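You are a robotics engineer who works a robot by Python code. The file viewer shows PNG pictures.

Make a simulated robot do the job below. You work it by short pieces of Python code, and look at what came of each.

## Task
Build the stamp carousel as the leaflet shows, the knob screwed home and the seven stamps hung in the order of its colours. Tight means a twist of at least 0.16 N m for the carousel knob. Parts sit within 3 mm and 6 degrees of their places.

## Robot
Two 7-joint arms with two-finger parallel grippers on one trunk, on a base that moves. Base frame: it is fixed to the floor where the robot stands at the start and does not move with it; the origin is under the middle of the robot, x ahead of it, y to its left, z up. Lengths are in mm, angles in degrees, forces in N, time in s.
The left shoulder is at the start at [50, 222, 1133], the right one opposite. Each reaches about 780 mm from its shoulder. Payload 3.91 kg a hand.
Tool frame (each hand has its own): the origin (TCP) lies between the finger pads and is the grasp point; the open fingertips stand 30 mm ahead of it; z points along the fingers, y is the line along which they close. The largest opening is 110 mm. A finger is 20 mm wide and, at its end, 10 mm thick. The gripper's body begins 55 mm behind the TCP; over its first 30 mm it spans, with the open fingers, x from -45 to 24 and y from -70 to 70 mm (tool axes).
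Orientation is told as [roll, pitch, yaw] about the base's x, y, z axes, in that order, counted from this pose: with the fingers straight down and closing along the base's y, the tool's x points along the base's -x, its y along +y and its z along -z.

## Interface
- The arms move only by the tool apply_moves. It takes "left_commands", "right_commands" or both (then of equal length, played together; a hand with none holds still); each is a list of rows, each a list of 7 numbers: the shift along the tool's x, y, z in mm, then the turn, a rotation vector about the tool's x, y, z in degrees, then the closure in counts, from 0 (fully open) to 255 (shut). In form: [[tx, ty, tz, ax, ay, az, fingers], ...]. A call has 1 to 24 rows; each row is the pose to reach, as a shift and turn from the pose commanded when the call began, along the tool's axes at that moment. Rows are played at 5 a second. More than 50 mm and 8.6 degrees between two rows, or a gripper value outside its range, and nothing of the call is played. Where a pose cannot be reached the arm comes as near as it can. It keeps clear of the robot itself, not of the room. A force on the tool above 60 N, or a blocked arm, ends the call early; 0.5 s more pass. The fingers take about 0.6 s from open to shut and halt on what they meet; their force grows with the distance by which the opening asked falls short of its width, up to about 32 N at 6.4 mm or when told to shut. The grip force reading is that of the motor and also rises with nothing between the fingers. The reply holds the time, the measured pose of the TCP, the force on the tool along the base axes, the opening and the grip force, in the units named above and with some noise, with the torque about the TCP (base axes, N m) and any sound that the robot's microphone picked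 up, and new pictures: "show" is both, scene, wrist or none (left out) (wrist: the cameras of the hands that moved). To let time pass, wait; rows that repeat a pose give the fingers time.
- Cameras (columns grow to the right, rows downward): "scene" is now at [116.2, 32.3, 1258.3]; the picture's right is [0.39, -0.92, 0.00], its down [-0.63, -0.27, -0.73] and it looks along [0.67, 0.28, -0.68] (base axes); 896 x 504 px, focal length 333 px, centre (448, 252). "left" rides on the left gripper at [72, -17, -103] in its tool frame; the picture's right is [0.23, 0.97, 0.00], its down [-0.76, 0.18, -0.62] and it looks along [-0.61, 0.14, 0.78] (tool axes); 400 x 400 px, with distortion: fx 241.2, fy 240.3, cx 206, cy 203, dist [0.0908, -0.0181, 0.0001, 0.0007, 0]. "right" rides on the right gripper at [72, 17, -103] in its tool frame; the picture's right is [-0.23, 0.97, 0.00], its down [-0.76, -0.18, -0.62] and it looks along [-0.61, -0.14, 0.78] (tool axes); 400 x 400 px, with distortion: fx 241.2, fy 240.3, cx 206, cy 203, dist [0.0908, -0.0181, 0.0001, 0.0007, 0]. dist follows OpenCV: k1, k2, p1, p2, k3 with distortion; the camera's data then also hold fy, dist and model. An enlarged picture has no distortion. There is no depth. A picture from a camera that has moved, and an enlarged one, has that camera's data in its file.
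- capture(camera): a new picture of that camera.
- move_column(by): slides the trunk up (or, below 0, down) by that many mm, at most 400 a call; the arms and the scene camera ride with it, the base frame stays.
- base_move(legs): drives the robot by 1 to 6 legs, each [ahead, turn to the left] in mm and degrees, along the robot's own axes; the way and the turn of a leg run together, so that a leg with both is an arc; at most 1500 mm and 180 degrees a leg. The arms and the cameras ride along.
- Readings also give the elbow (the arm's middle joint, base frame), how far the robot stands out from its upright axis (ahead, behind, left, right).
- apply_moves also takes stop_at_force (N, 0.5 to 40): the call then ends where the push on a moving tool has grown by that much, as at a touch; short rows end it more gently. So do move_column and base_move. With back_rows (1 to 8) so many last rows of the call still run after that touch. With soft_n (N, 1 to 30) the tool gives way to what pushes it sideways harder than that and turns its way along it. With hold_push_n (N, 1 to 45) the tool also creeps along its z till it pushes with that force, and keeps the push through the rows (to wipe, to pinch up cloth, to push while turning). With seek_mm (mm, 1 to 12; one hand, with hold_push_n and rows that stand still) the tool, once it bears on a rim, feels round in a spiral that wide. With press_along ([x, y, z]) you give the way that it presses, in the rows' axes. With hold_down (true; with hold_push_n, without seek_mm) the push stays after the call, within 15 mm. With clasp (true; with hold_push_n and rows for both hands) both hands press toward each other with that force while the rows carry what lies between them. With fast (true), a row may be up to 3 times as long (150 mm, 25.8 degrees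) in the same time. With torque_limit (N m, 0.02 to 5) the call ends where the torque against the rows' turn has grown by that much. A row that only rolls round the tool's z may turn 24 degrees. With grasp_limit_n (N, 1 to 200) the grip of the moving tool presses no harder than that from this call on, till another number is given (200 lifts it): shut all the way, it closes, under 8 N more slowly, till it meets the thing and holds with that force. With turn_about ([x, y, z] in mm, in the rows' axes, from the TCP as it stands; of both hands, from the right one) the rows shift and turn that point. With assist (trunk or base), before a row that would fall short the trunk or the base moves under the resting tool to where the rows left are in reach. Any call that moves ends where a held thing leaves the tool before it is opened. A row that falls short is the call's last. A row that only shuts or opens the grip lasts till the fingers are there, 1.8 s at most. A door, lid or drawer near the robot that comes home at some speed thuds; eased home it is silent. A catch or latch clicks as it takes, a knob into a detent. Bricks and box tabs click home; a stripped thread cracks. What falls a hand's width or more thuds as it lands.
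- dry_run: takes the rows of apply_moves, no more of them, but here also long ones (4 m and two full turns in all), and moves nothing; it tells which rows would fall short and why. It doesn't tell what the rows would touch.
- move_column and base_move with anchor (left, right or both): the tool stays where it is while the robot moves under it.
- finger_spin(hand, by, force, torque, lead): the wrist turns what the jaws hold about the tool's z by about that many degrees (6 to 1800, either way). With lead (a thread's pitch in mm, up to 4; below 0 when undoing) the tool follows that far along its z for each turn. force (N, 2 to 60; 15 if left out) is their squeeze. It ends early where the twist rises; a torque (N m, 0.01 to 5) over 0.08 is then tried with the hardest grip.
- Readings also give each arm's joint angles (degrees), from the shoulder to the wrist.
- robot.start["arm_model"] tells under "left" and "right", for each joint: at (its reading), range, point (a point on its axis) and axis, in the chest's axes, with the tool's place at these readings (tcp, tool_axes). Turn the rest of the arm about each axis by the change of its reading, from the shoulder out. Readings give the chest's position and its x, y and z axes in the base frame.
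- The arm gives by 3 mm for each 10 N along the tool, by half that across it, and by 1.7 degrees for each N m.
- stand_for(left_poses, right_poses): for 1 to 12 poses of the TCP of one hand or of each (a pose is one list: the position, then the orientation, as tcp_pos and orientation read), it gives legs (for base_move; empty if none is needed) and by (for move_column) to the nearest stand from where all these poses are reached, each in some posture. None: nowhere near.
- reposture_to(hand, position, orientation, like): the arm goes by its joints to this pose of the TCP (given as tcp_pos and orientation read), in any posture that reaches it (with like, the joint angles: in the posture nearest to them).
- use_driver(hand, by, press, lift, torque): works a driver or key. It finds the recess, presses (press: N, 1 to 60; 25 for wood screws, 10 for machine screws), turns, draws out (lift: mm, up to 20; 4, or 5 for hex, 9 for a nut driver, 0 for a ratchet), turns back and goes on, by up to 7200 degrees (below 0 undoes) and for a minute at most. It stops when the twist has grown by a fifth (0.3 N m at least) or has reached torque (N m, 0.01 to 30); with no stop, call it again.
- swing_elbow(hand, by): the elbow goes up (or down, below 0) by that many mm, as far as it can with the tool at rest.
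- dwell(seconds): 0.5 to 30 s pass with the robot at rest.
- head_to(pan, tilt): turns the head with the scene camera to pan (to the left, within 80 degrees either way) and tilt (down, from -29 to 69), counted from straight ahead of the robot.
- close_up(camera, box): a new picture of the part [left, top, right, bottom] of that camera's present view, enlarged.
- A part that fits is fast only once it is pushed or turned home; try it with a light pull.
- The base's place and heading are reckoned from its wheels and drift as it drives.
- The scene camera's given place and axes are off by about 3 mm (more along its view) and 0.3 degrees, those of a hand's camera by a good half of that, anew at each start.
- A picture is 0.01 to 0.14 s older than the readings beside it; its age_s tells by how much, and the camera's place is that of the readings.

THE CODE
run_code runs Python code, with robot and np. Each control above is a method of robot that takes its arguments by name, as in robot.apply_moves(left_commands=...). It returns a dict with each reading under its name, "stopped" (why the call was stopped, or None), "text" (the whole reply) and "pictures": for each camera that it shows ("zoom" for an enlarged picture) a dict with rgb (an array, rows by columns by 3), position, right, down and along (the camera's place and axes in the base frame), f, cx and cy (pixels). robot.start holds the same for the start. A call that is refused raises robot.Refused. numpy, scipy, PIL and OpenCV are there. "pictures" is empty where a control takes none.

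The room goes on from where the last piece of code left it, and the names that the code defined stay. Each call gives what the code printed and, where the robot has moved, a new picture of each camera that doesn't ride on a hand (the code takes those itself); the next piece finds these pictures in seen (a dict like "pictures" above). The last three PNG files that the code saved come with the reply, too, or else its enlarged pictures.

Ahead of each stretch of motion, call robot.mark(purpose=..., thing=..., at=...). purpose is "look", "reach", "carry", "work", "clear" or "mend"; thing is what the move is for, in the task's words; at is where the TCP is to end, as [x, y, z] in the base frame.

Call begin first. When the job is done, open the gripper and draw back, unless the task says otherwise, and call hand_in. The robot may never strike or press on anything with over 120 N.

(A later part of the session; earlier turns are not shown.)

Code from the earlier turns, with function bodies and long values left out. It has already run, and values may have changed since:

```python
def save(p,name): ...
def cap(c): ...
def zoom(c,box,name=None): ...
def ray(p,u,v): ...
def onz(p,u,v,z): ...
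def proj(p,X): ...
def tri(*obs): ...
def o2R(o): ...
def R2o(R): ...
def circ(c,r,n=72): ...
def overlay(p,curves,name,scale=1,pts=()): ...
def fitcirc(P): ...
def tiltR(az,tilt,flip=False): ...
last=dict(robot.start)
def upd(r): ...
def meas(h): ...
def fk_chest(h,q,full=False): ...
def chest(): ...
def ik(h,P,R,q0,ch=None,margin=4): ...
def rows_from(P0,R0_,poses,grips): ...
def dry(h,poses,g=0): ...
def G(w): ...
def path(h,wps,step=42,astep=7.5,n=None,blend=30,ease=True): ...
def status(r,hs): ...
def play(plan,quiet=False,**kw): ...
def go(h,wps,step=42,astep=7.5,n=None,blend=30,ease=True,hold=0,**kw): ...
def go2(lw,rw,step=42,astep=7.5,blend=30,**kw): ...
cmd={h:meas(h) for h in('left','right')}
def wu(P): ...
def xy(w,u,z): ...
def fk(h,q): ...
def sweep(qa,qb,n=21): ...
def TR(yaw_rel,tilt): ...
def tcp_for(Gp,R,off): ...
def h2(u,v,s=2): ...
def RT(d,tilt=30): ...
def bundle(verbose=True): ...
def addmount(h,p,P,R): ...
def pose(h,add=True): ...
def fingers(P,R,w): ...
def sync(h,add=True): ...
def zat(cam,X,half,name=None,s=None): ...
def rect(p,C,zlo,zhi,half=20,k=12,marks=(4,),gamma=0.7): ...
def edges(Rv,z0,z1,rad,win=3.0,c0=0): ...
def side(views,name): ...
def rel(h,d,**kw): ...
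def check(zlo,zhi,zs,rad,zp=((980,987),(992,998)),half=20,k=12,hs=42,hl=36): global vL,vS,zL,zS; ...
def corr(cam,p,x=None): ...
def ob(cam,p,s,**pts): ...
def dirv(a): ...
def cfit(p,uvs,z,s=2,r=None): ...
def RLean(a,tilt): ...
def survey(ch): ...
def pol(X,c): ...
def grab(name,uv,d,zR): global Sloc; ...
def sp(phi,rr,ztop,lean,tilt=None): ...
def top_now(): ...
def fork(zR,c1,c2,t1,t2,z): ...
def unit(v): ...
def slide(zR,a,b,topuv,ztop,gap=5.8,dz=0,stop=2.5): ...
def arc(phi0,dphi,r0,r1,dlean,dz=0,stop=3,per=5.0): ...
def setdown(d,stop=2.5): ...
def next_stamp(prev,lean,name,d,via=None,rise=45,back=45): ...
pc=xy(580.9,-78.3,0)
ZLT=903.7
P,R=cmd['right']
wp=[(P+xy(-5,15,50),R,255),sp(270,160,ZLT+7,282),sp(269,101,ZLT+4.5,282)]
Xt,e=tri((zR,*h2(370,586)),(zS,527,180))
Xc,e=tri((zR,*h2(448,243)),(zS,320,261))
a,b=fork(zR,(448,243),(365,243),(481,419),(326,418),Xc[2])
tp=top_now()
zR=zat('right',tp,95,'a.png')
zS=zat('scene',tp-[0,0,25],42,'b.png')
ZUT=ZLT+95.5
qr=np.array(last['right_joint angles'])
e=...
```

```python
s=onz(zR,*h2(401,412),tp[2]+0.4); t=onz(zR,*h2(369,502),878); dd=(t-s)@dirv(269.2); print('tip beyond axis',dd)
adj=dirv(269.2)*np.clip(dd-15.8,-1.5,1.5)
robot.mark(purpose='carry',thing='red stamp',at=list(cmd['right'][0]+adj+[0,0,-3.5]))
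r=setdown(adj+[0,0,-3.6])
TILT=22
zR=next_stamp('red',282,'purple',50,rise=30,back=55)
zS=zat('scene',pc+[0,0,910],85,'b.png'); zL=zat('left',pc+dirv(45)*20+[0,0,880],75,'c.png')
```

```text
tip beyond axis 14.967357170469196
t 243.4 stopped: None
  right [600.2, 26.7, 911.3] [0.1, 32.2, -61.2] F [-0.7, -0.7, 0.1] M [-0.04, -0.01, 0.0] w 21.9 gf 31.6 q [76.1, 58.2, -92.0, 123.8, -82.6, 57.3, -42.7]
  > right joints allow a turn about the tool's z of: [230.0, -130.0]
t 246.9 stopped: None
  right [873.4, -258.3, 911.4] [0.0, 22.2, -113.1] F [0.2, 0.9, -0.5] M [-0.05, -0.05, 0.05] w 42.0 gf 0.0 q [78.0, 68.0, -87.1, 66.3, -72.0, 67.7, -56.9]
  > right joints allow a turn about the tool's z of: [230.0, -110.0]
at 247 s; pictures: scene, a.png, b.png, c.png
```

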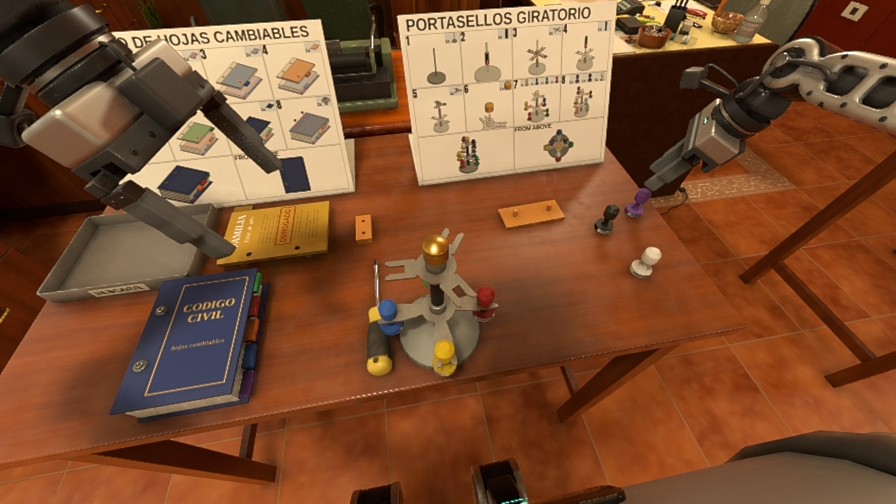

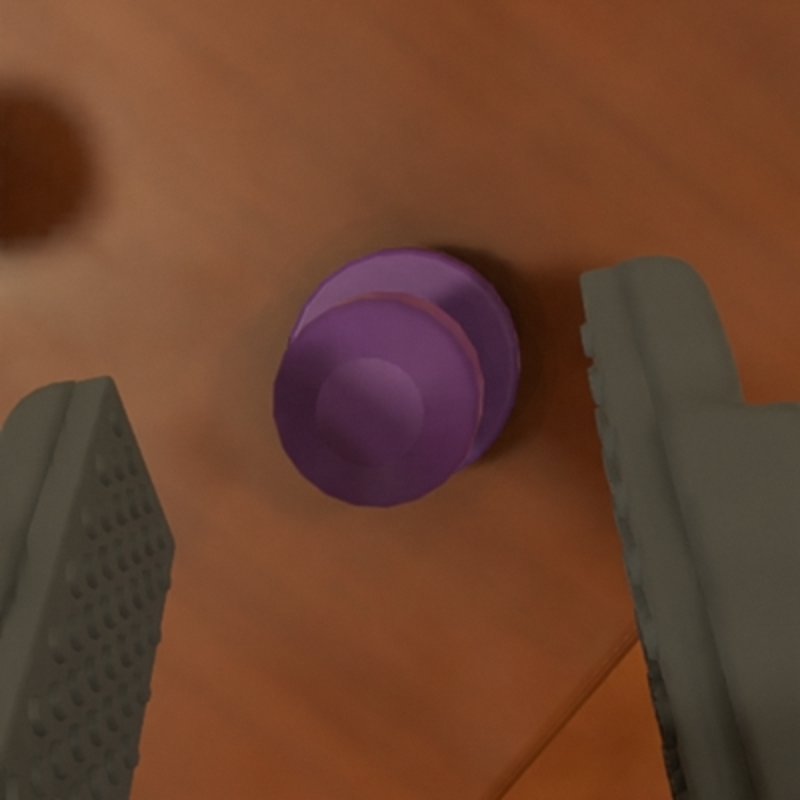

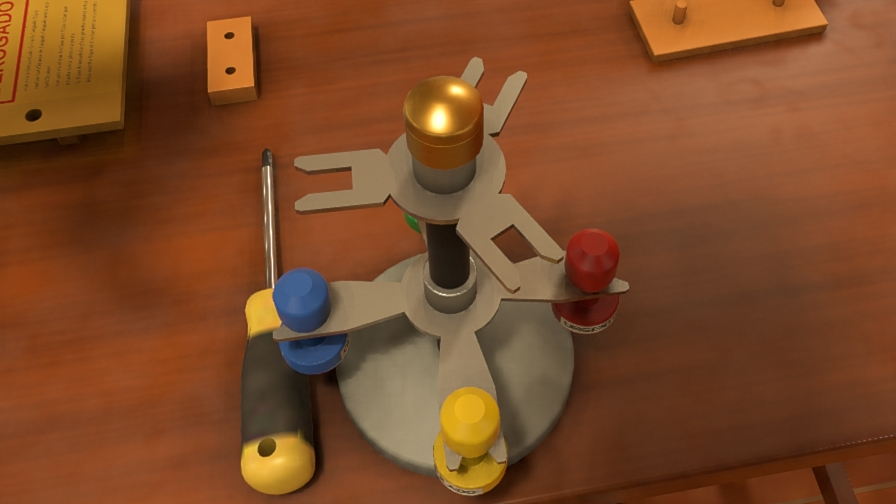

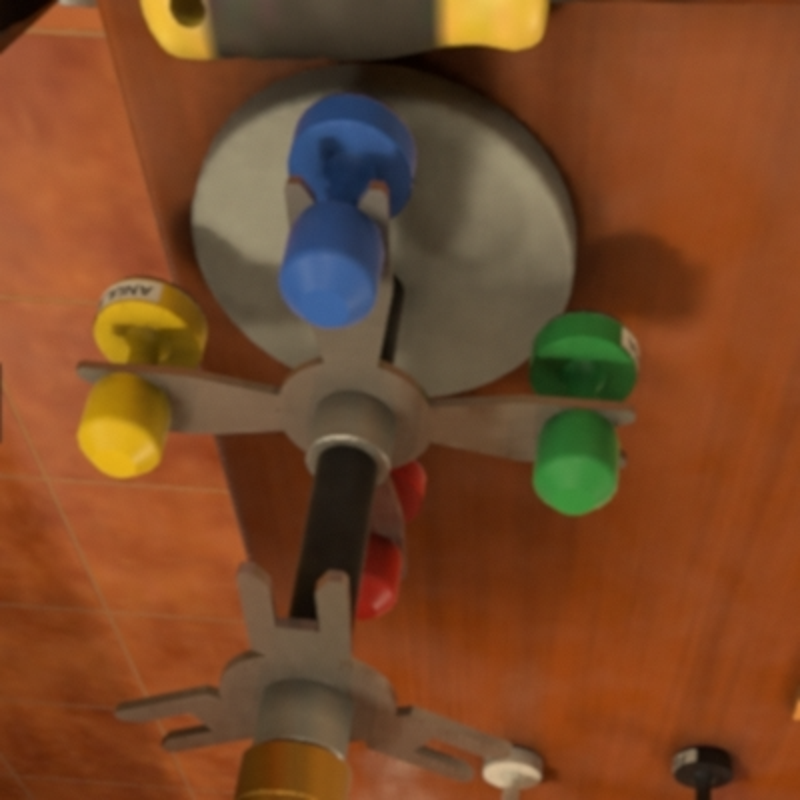

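```python
Q=[onz(zS,*uv,974.2) for uv in [(352,167),(353,190),(492,238),(514,223)]]
print([pol((Q[i]+Q[i+1])/2,pc) for i in(0,2)])
zH=grab('purple',(370,412),50,zR)
P,R=cmd['right']
robot.mark(purpose='carry',thing='purple stamp',at=list(sp(329,40,ZUT,320)[0]))
wp=[(P+xy(-3,8,85),R,255),sp(322,140,ZUT+10,312),sp(329,77,ZUT+4.5,320)]
print(dry('right',[(w[0],w[1]) for w in wp+[sp(329,41,ZUT+4,320),sp(360,41,ZUT+4,348),sp(389,41,ZUT+4,374)]],255))
r=go('right',wp,step=42,astep=8,blend=25)
tp=top_now(); print(wu(tp),pol(tp,pc))
zR=zat('right',pc+dirv(329)*54+[0,0,980],75,'a.png')
zS=zat('scene',pc+dirv(329)*60+[0,0,978],42,'b.png')
zL=zat('left',pc+dirv(329)*60+[0,0,978],36,'c.png')
```

```text
[(34.7, 89.1), (35.4, 207.2)]
purple [ 761.77 -495.4   859.5 ]
err [ 0.33  1.47 -1.35] [-1.2, 0.4, 0.6]
t 248.8 stopped: None
  right [871.2, -254.4, 869.7] [-0.1, 22.2, -113.1] F [0.5, 0.2, 0.3] M [-0.01, 0.0, 0.02] w 21.8 gf 31.7 q [72.9, 66.1, -87.4, 64.4, -71.0, 62.5, -58.9]
  > right joints allow a turn about the tool's z of: [230.0, -110.0]
top in tool [ 0.26 -0.5  10.05]
every row is in reach
t 252.4 stopped: None
  right [658.2, 73.4, 1013.0] [-0.4, 22.1, -23.2] F [0.7, 0.5, -0.6] M [0.0, 0.0, -0.03] w 21.8 gf 32.2 q [86.0, 34.1, -79.2, 97.8, -70.5, 93.7, -74.3]
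  > right joints allow a turn about the tool's z of: [280.0, -100.0]
[ 647.1  -119.   1003.99] (77.7, 328.4)
at 252 s; pictures: scene, a.png, b.png, c.png
```

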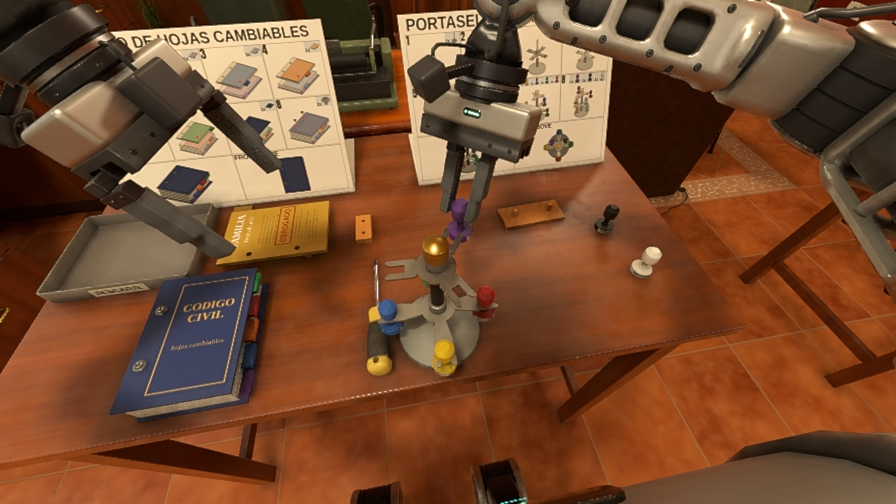

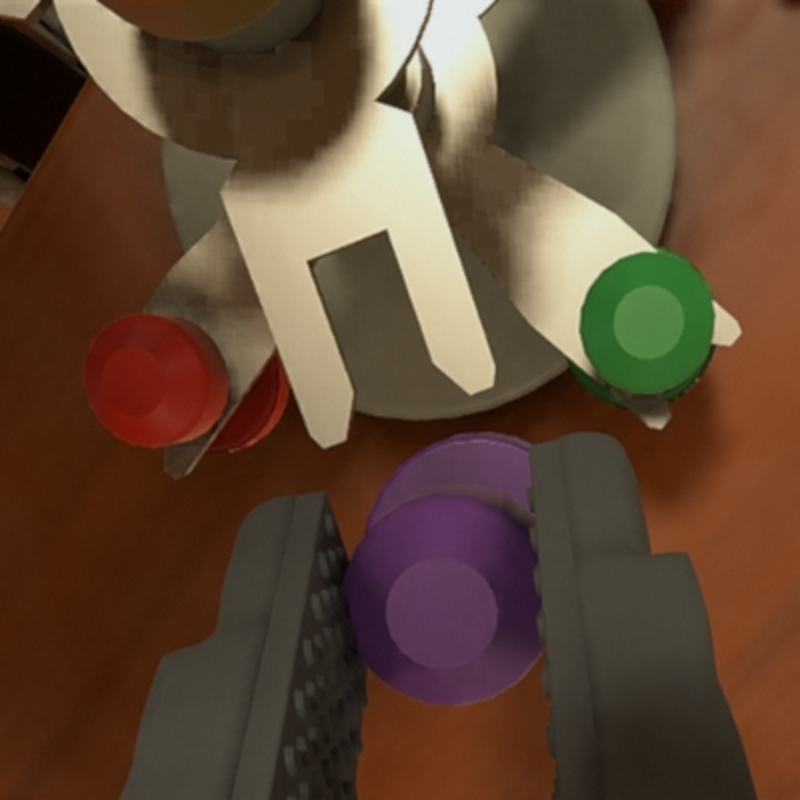

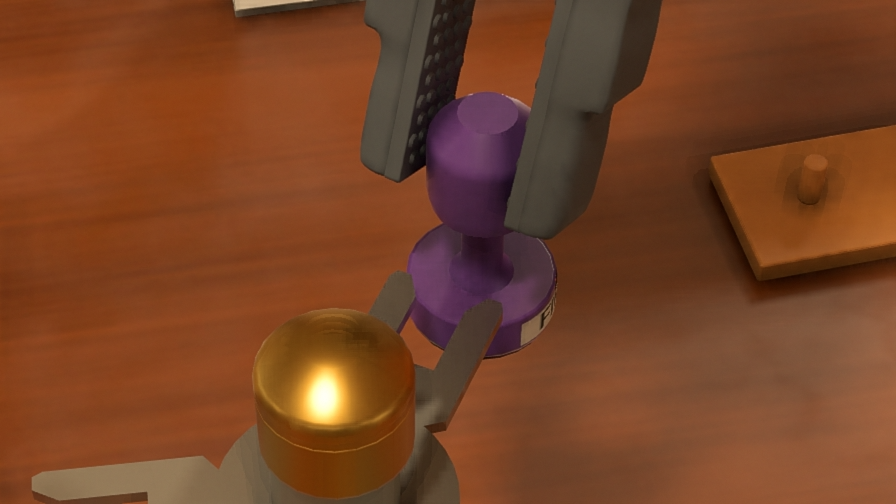

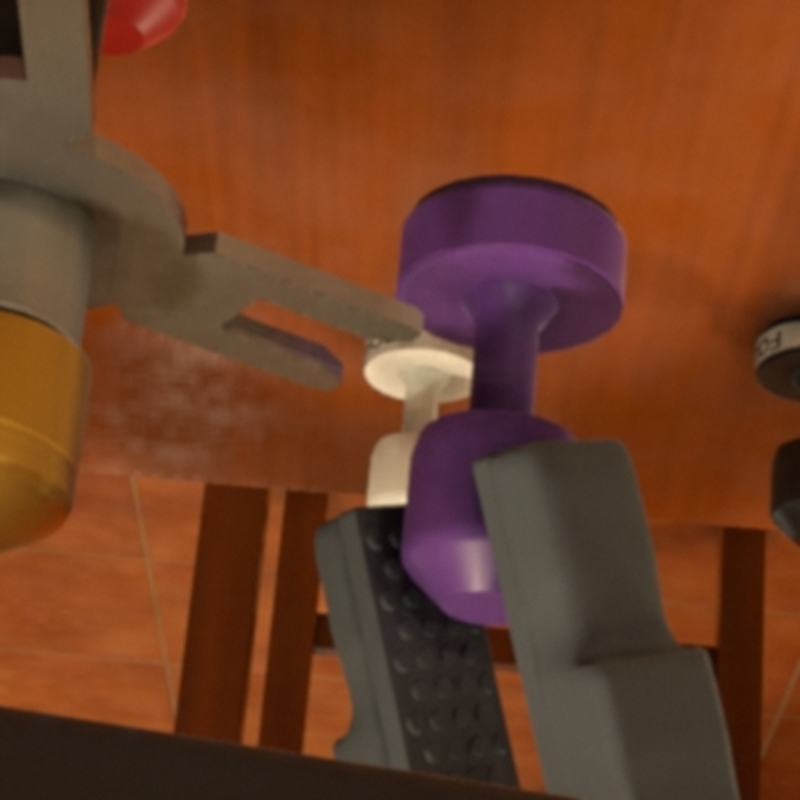

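```python
Xt,e=tri((zR,*h2(442,613)),(zS,488,113)); print('top',wu(Xt),e)
Xc,e=tri((zR,*h2(334,446)),(zS,493,301)); print('tip',wu(Xc),e)
print('corner L',tri((zR,*h2(307,262)),(zL,*h2(222,326)))[0][2])
gs=onz(zR,*h2(648,322),903.5); gt=(onz(zR,*h2(737,338),878)+onz(zR,*h2(658,428),878))/2; print('green: tips beyond axis',pol(gt,gs),pol(gs,pc))
a,b=fork(zR,(387,229),(307,262),(483,390),(334,446),Xc[2])
assert 26<Xt[2]-Xc[2]<34
r=slide(zR,a,b,(442,613),Xt[2],gap=6.6,dz=(Xc[2]+29.3)-Xt[2])
assert not r['stopped']
phi=pol(b,a)[1]
robot.mark(purpose='work',thing='small star, turned by the purple stamp',at=list(sp(389,40,ZUT,374)[0]))
r=arc(phi,390.5-phi,41.1,41.1,54,per=6)
tp=top_now(); print(wu(tp),pol(tp,pc))
zR=zat('right',tp,95,'a.png'); zL=zat('left',tp-[0,0,25],45,'c.png'); zS=zat('scene',pc+[0,0,920],85,'b.png')
```

```text
top [ 646.59 -119.14 1001.76] [0.07, 0.07]
tip [ 623.63 -116.84  972.19] [0.31, 0.31]
corner L 972.7408593637881
green: tips beyond axis (15.0, 353.4) (65.4, 359.8)
slot end [610.89 -97.   972.19] (35.3, 328.1) mouth (56.9, 327.8) dir (21.5, 327.3) w 10.6
along -35.4 lat [-0.2  -0.71  0.  ]
t 254.5 stopped: None
  right [623.9, 84.4, 1013.6] [-0.3, 22.1, -23.2] F [-0.3, 0.6, 0.5] M [0.01, 0.01, 0.03] w 21.8 gf 31.5 q [85.7, 33.4, -79.1, 104.2, -70.6, 91.4, -67.6]
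  > right joints allow a turn about the tool's z of: [280.0, -100.0]
t 257.1 stopped: None
  right [610.6, 129.3, 1013.5] [-0.4, 22.1, 30.9] F [-1.1, -0.1, 0.4] M [-0.01, -0.05, 0.01] w 21.8 gf 32.6 q [87.2, 12.6, -80.9, 87.9, -72.9, 108.8, -114.3]
  > right joints allow a turn about the tool's z of: [320.0, -60.0]
[ 617.19  -56.5  1003.2 ] (42.3, 31.0)
at 257 s; pictures: scene, a.png, c.png, b.png
```

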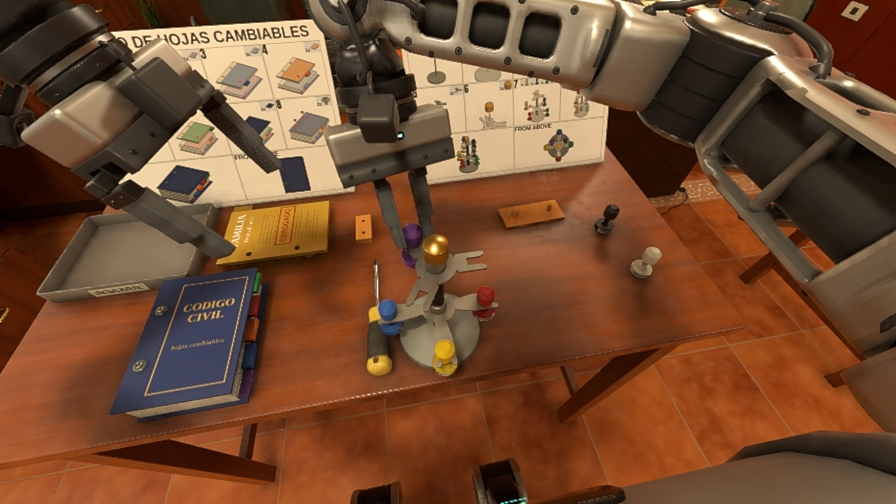

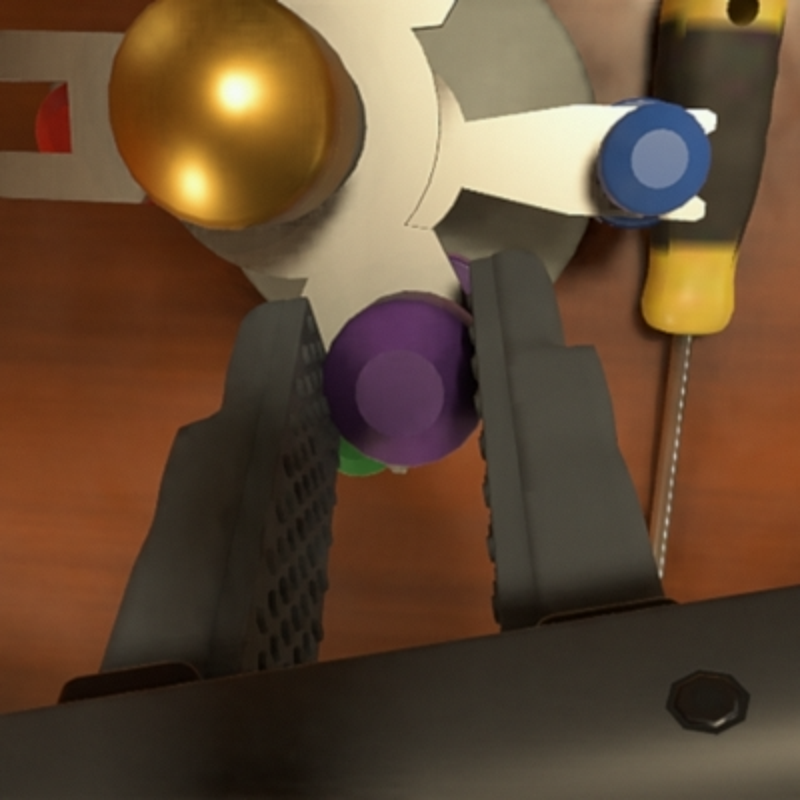

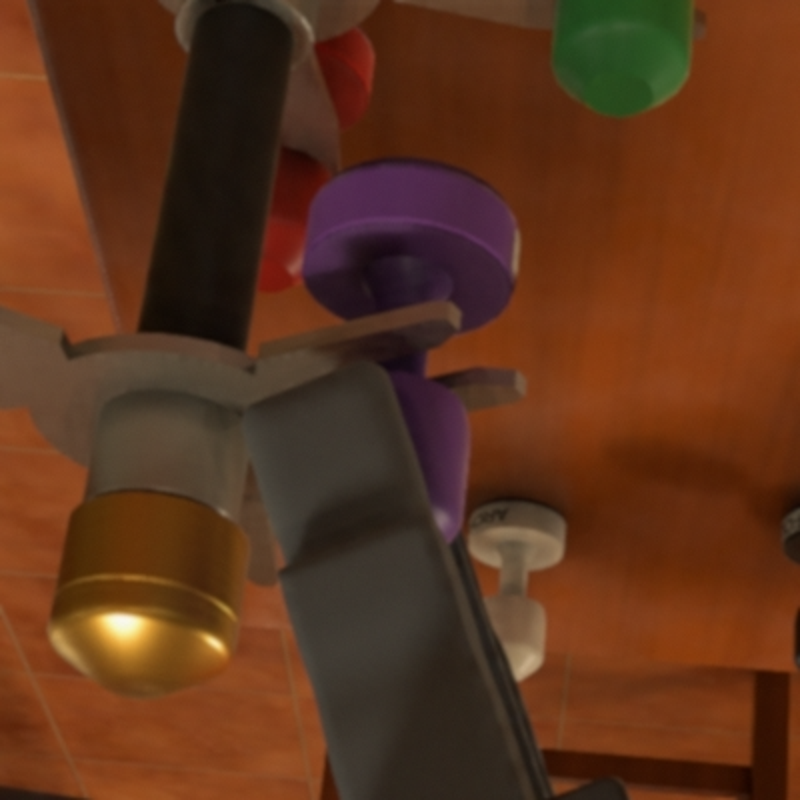

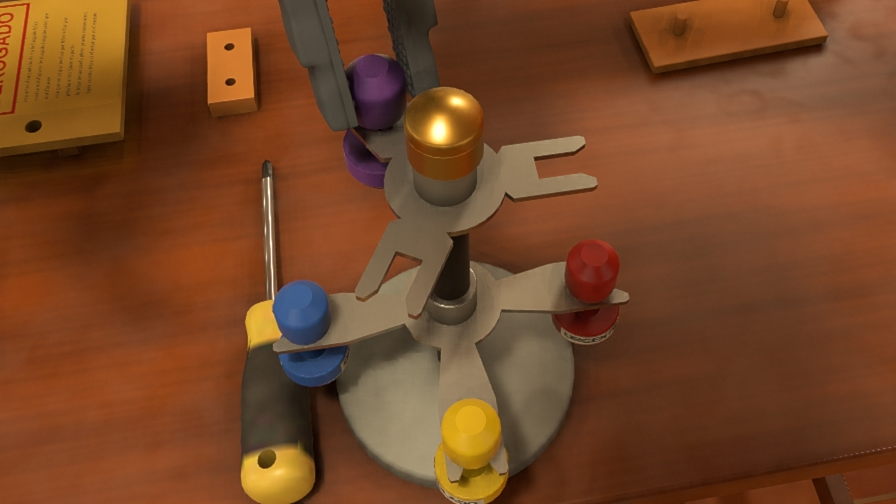

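```python
s,e=tri((zR,*h2(399,393)),(zS,375,66)); print(wu(s),e)
cR=cfit(zR,[(414,30),(434,75),(440,130),(432,180),(408,222),(306,279),(245,268),(195,235)],973.3); print(wu(cR[0]),cR[1:],pol(s,cR[0]))
Q=[onz(zS,*uv,973.3) for uv in [(535,158),(538,179),(396,249),(420,258)]]
m1=(Q[0]+Q[1])/2; m2=(Q[2]+Q[3])/2; print(pol(m1,pc),pol(m2,pc),pol(s,pc))
t=onz(zR,*h2(400,473),973.3); print('tip beyond axis',(t-s)@dirv(29.5))
bs=onz(zR,*h2(660,158),903.5); bt=(onz(zR,*h2(717,120),878)+onz(zR,*h2(706,209),878))/2; print('blue: tips beyond axis',pol(bt,bs),pol(bs,pc))
```

```text
[ 616.98  -57.61 1000.95] [0.5, 0.5]
[581.69 -77.73 973.3 ] (np.float64(22.93), np.float64(0.12)) (40.6, 29.7)
(34.8, 268.3) (34.8, 148.9) (41.6, 29.8)
tip beyond axis 15.37327019207425
blue: tips beyond axis (15.2, 88.7) (65.2, 88.7)
at 257 s; pictures: none, as the robot has not moved
```

```python
robot.mark(purpose='carry',thing='purple stamp',at=list(cmd['right'][0]-dirv(29.5)*0.8+[0,0,-3.6]))
r=setdown(-dirv(29.5)*0.8+dirv(-60)*0.4+[0,0,-3.6])
zR=next_stamp('purple',14,'black',85,rise=45,back=35)
zS=zat('scene',pc+[0,0,925],85,'b.png'); zL=zat('left',pc+[0,0,930],85,'c.png')
```

```text
t 257.9 stopped: None
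  right [610.2, 127.8, 1008.9] [-0.4, 22.1, 30.8] F [-0.5, -0.3, -0.7] M [-0.01, -0.03, -0.03] w 21.8 gf 31.5 q [86.8, 12.9, -81.1, 88.4, -73.3, 108.4, -114.2]
  > right joints allow a turn about the tool's z of: [320.0, -60.0]
t 262.5 stopped: None
  right [826.5, -191.3, 911.5] [0.0, 21.7, -78.2] F [-0.5, -0.6, 0.1] M [0.03, -0.01, -0.02] w 42.0 gf 0.2 q [86.7, 64.8, -98.9, 74.2, -66.2, 73.7, -80.8]
  > right joints allow a turn about the tool's z of: [260.0, -90.0]
at 263 s; pictures: scene, a.png, b.png, c.png
```

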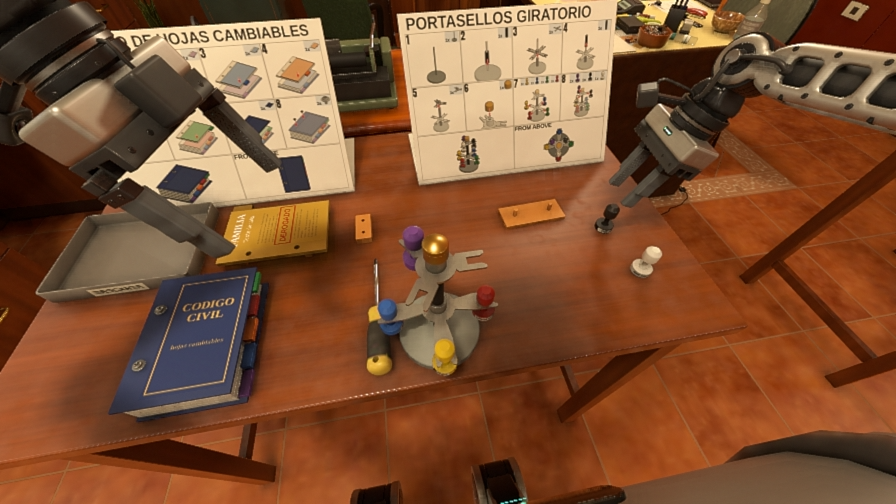

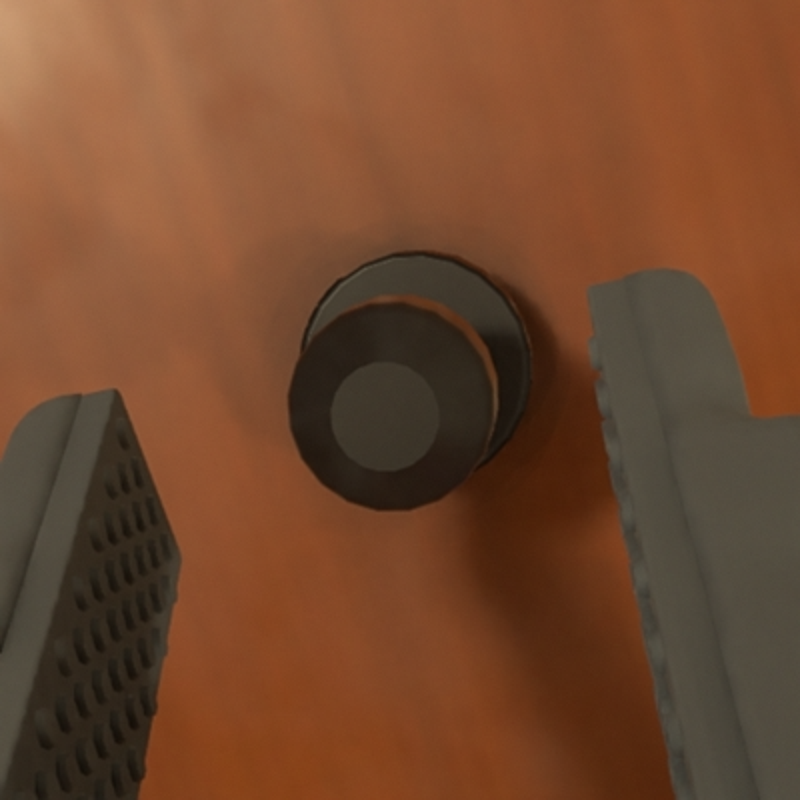

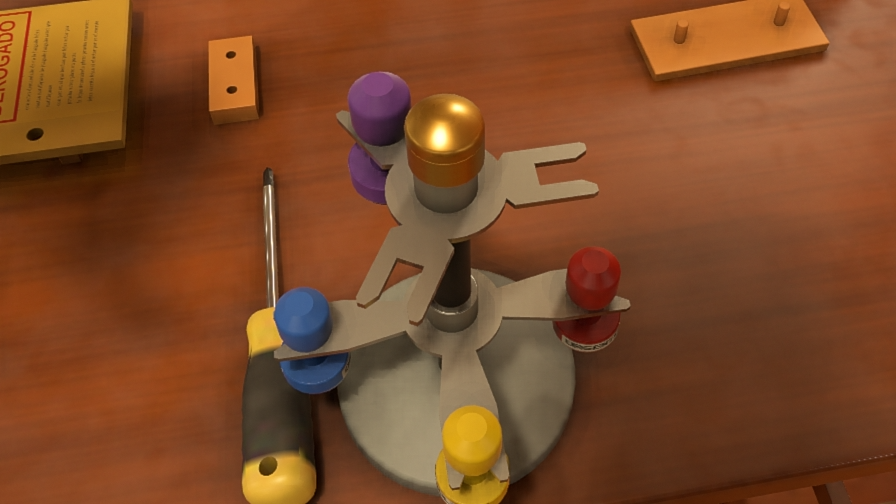

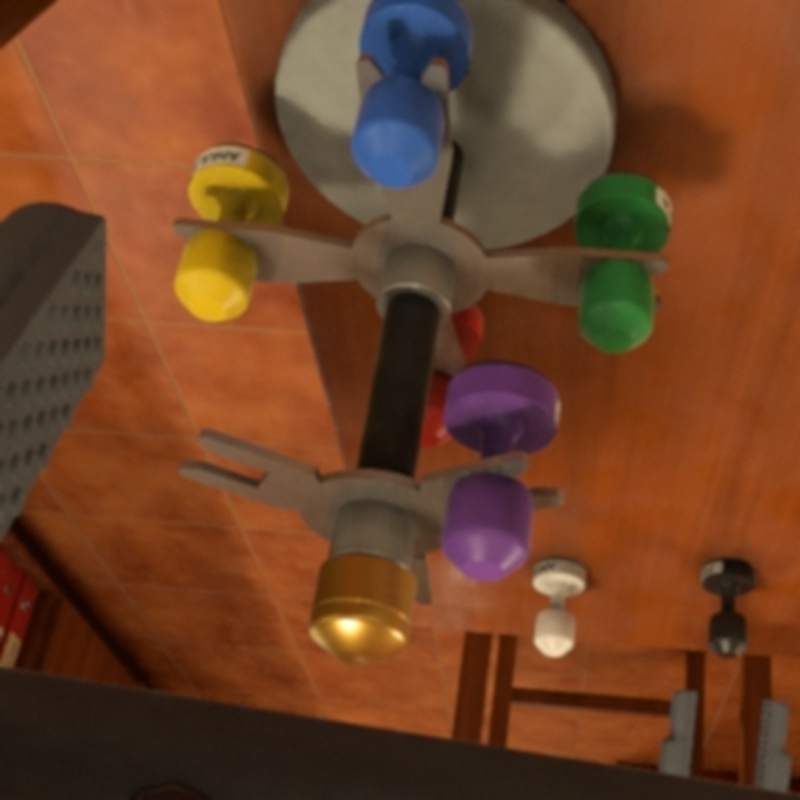

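```python
zH=grab('black',(385,416),85,zR)
P,R=cmd['right']
robot.mark(purpose='carry',thing='black stamp',at=list(sp(268.3,40,ZUT,278)[0]))
wp=[(P+xy(-5,8,80),R,255),sp(270,145,ZUT+8,276),sp(268.3,77,ZUT+4.5,278)]
print(dry('right',[(w[0],w[1]) for w in wp+[sp(268,41,ZUT+4,278),sp(330,41,ZUT+4,326),sp(389,41,ZUT+4,374)]],255))
r=go('right',wp,step=42,astep=8,blend=25)
tp=top_now(); print(wu(tp),pol(tp,pc))
zR=zat('right',pc+dirv(268.3)*54+[0,0,980],75,'a.png')
zS=zat('scene',pc+dirv(268.3)*60+[0,0,978],42,'b.png')
```

```text
black [ 733.41 -418.41  859.5 ]
err [0.59 1.7  1.41] [0.0, -0.9, -0.4]
t 264.5 stopped: None
  right [825.1, -190.7, 870.9] [-0.1, 22.2, -77.7] F [0.0, -0.2, -0.2] M [-0.05, 0.01, -0.02] w 22.1 gf 31.8 q [82.3, 62.9, -101.0, 71.8, -64.4, 68.4, -84.5]
  > right joints allow a turn about the tool's z of: [260.0, -90.0]
top in tool [-0.44 -0.5  12.66]
every row is in reach
t 267.1 stopped: None
  right [602.3, 18.3, 1013.2] [0.2, 21.6, -65.1] F [-0.2, 0.3, -0.1] M [0.01, -0.02, -0.02] w 22.1 gf 31.7 q [100.5, 55.7, -95.4, 128.4, -73.7, 69.5, -27.3]
  > right joints allow a turn about the tool's z of: [220.0, -140.0]
[ 579.83 -153.4  1002.92] (75.1, 269.2)
at 267 s; pictures: scene, a.png, b.png
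```

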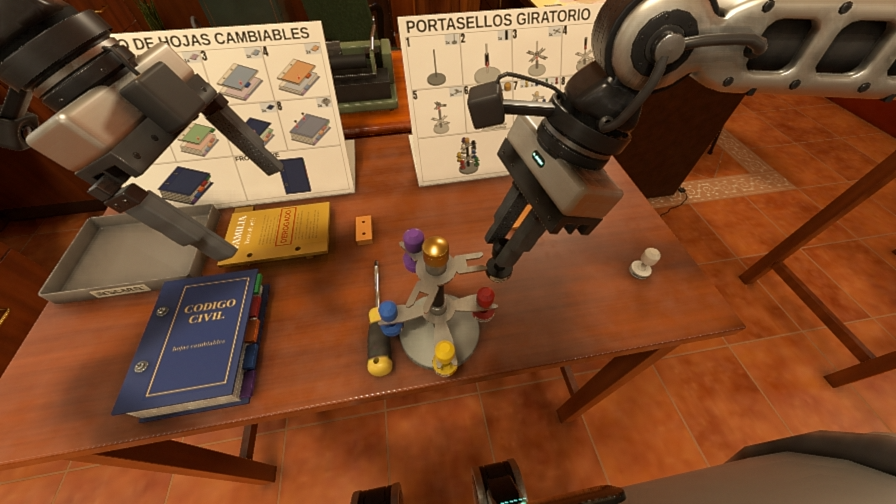

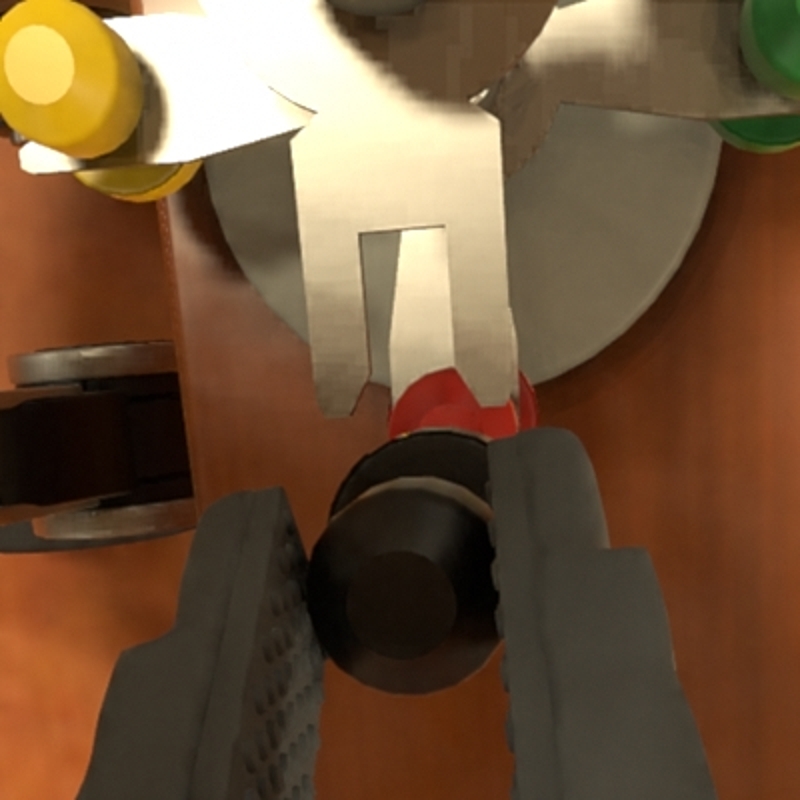

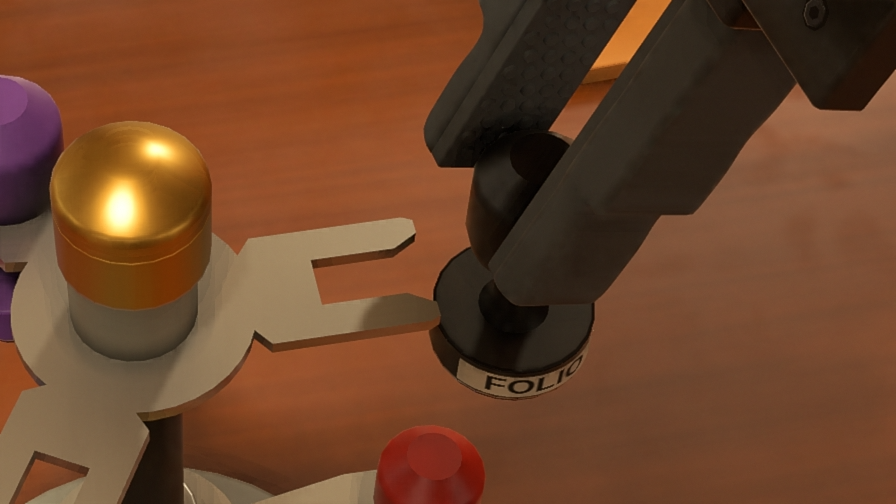

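```python
Xt,e=tri((zR,*h2(401,605)),(zS,541,155)); print('top',wu(Xt),e)
Xc,e=tri((zR,*h2(445,225)),(zS,311,260)); print('corner',wu(Xc),e)
a,b=fork(zR,(445,225),(358,233),(494,406),(338,417),Xc[2])
assert 26<Xt[2]-Xc[2]<34
r=slide(zR,a,b,(401,605),Xt[2],gap=6.6,dz=(Xc[2]+29.3)-Xt[2])
assert not r['stopped']
phi=pol(b,a)[1]
robot.mark(purpose='work',thing='small star, turned by the black stamp',at=list(sp(389,40,ZUT,374)[0]))
r=arc(phi,390.5-phi,41.1,41.3,96,per=6.5)
tp=top_now(); print(wu(tp),pol(tp,pc))
zR=zat('right',tp,95,'a.png'); zL=zat('left',tp-[0,0,25],45,'c.png'); zS=zat('scene',pc+[0,0,920],85,'b.png')
```

```text
top [ 579.62 -152.85 1003.29] [0.3, 0.3]
corner [ 585.28 -113.04  973.68] [0.02, 0.02]
slot end [ 580.02 -113.01  973.68] (34.7, 268.5) mouth (56.0, 269.1) dir (21.3, 270.0) w 10.5
along -33.5 lat [0.45 0.14 0.  ]
t 269.0 stopped: None
  right [594.1, 50.3, 1013.2] [0.2, 21.6, -65.1] F [0.3, -0.8, 0.0] M [-0.01, 0.0, -0.04] w 22.1 gf 32.0 q [100.1, 48.8, -94.9, 126.8, -75.4, 67.9, -21.8]
  > right joints allow a turn about the tool's z of: [220.0, -150.0]
t 273.2 stopped: None
  right [611.1, 126.9, 1013.8] [-0.3, 22.0, 30.7] F [0.1, 0.0, 0.0] M [0.0, 0.0, 0.03] w 22.1 gf 32.4 q [94.2, 13.7, -90.1, 88.5, -66.6, 101.7, -116.8]
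  > right joints allow a turn about the tool's z of: [320.0, -60.0]
[ 617.3   -57.99 1002.72] (41.7, 29.2)
at 273 s; pictures: scene, a.png, c.png, b.png
```

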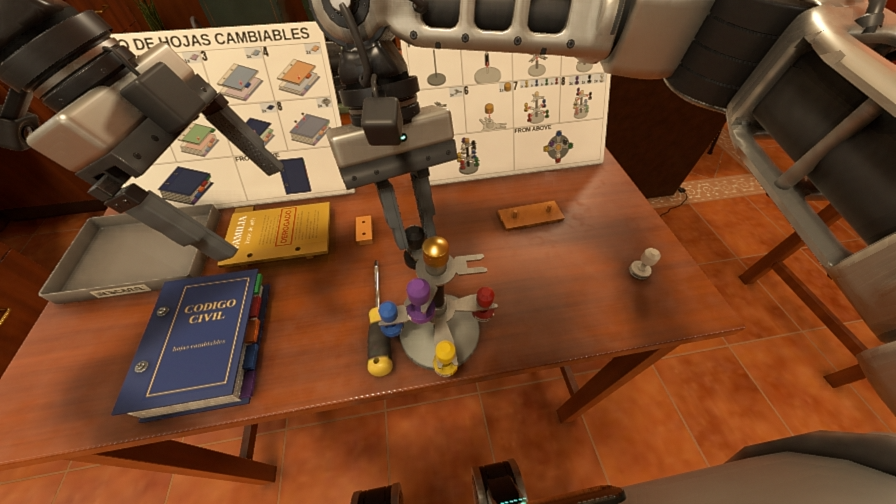

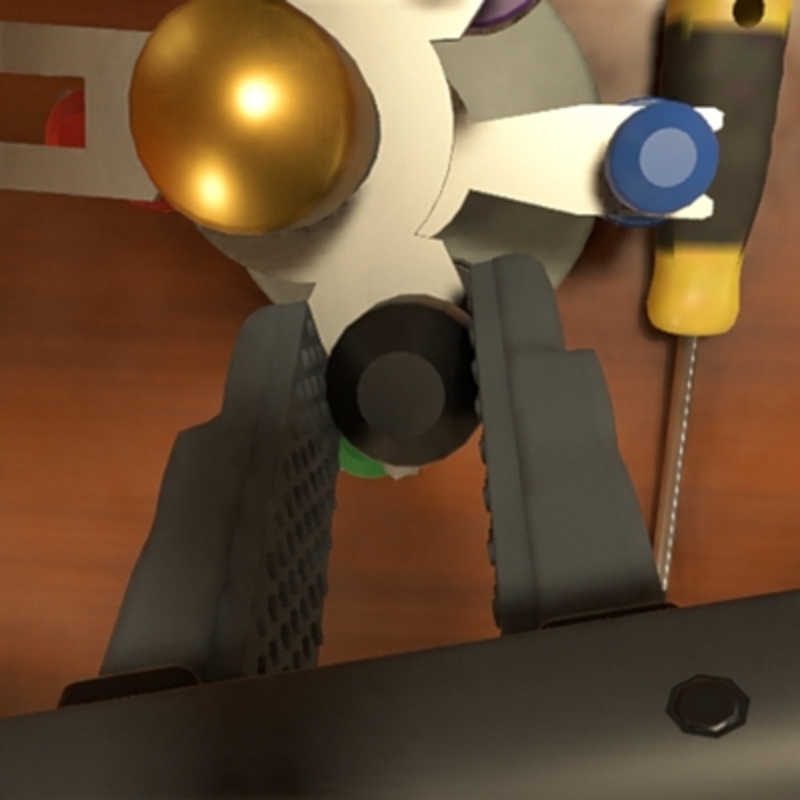

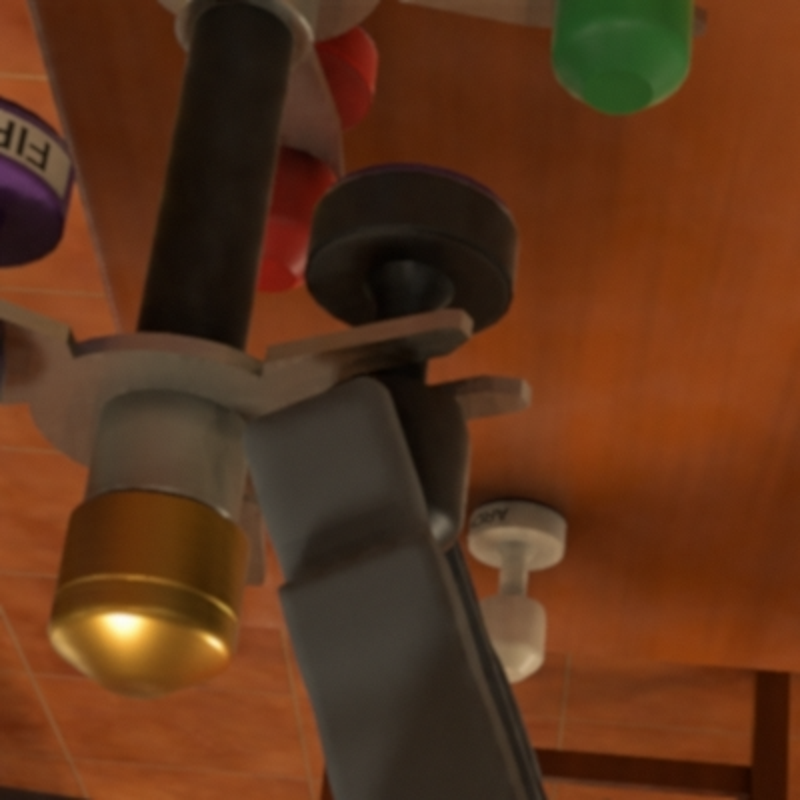

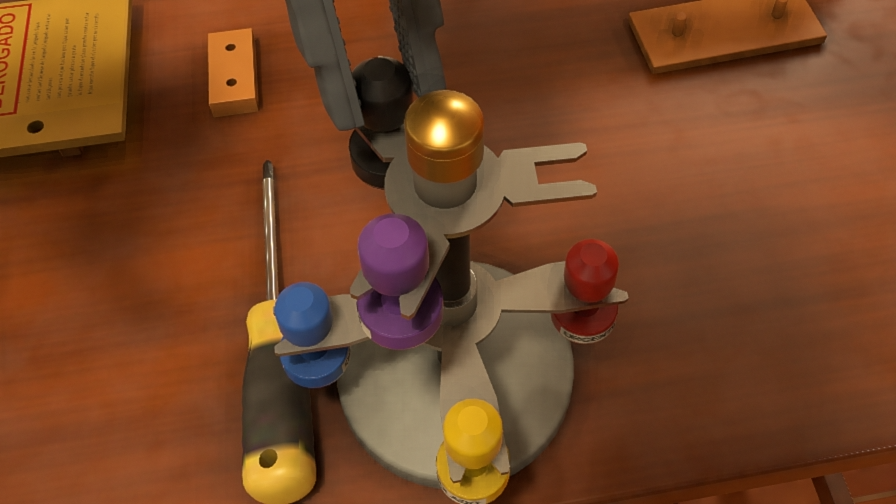

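```python
s=onz(zR,*h2(401,395),tp[2]-0.7); t=onz(zR,*h2(408,477),973.3); dd=(t-s)@dirv(27); print('tip beyond axis',dd)
cR=cfit(zR,[(430,42),(448,85),(454,135),(444,190),(416,235),(313,283),(250,268),(200,230)],973.3); print(wu(cR[0]),cR[1:],pol(s,cR[0]))
adj=dirv(27)*np.clip(dd-16,-1.2,1.2)
robot.mark(purpose='carry',thing='black stamp',at=list(cmd['right'][0]+adj+[0,0,-3.6]))
r=setdown(adj+[0,0,-3.6])
zR=next_stamp('black',14,'white',98,rise=45,back=35,via=[(xy(665,-190,1030),RT(160,TILT),G(42))])
zS=zat('scene',pc+[0,0,925],85,'b.png'); zL=zat('left',pc+[0,0,930],85,'c.png')
```

```text
tip beyond axis 16.714933170036687
[582.3  -77.03 973.3 ] (np.float64(22.93), np.float64(0.14)) (39.6, 28.1)
t 274.0 stopped: None
  right [612.1, 126.7, 1009.9] [-0.3, 22.0, 30.6] F [0.2, -0.4, 0.0] M [-0.01, -0.03, 0.0] w 22.1 gf 32.2 q [93.8, 13.8, -90.3, 88.6, -66.9, 101.3, -116.8]
  > right joints allow a turn about the tool's z of: [320.0, -60.0]
t 278.2 stopped: None
  right [736.7, -238.0, 911.1] [-0.3, 21.9, -65.3] F [0.3, -0.3, 1.0] M [0.0, 0.02, 0.0] w 42.1 gf 0.1 q [86.6, 81.4, -99.9, 93.3, -68.7, 76.2, -91.0]
  > right joints allow a turn about the tool's z of: [260.0, -80.0]
at 278 s; pictures: scene, a.png, b.png, c.png
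```

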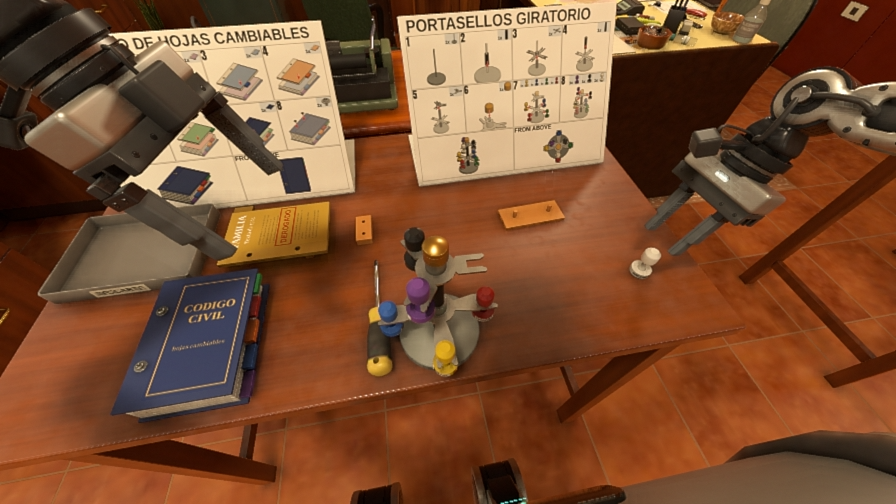

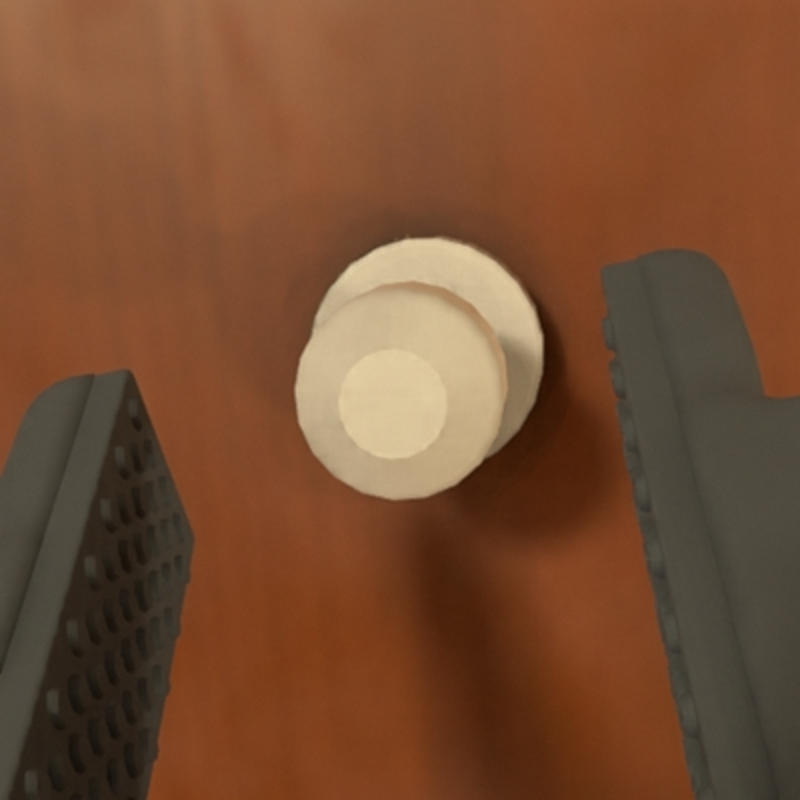

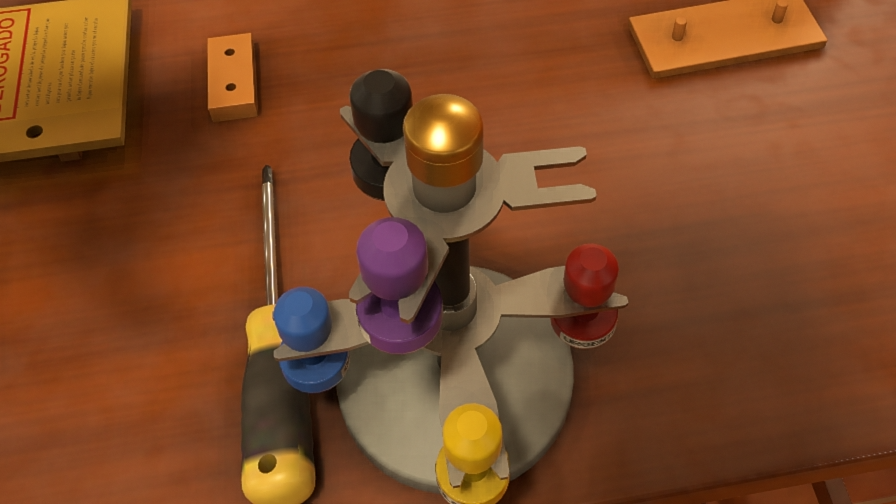

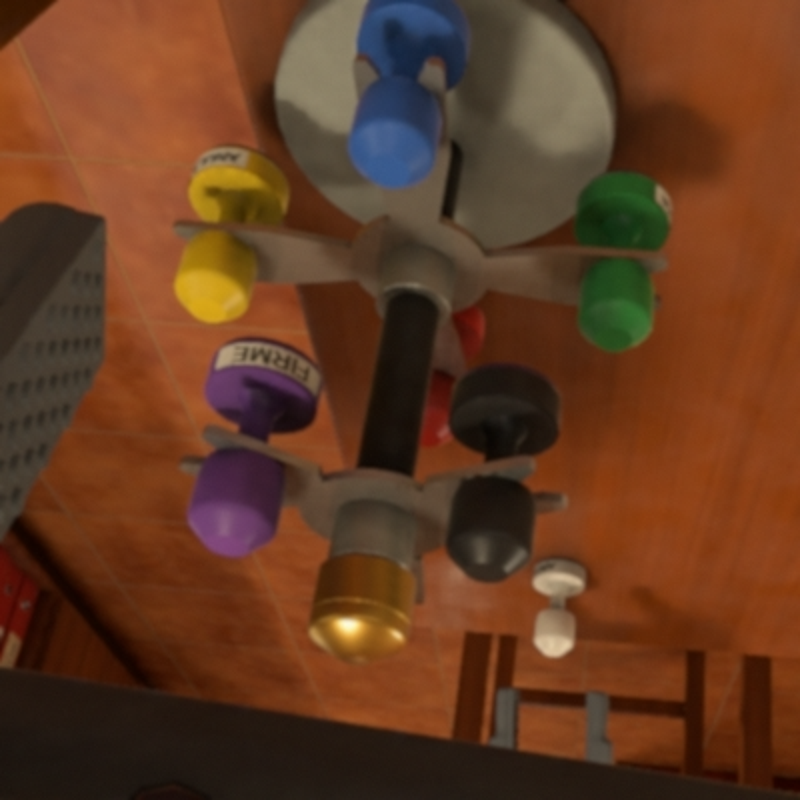

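```python
zH=grab('white',(393,404),98,zR)
P,R=cmd['right']
robot.mark(purpose='carry',thing='white stamp',at=list(sp(268,40,ZUT,278)[0]))
wp=[(P+xy(-3,12,60),R,255),sp(268,150,ZUT+7,278),sp(266.5,77,ZUT+4.5,278)]
r=go('right',wp,step=42,astep=8,blend=25)
tp=top_now(); print(wu(tp),pol(tp,pc))
zR=zat('right',pc+dirv(267)*54+[0,0,980],75,'a.png')
zS=zat('scene',pc+dirv(267)*60+[0,0,978],42,'b.png')
zS3=zat('scene',pc+[0,0,900],62,'c.png')
```

```text
white [ 629.91 -435.5   859.5 ]
err [ 1.06 -0.    0.91] [-0.3, -1.1, -0.1]
t 280.3 stopped: None
  right [733.5, -236.5, 870.0] [-0.3, 21.9, -65.4] F [-0.3, 0.1, 0.1] M [-0.02, 0.02, 0.03] w 22.2 gf 32.1 q [81.5, 79.8, -101.7, 91.9, -68.9, 69.9, -93.3]
  > right joints allow a turn about the tool's z of: [260.0, -80.0]
top in tool [ 0.86 -0.5  12.69]
t 282.8 stopped: None
  right [598.2, 15.9, 1012.9] [0.1, 22.1, -64.8] F [0.3, -0.2, 0.1] M [-0.01, 0.03, -0.01] w 22.2 gf 31.9 q [99.7, 56.9, -94.3, 129.6, -73.5, 69.8, -27.6]
  > right joints allow a turn about the tool's z of: [220.0, -140.0]
[ 574.22 -154.14 1002.51] (76.1, 265.0)
at 283 s; pictures: scene, a.png, b.png, c.png
```

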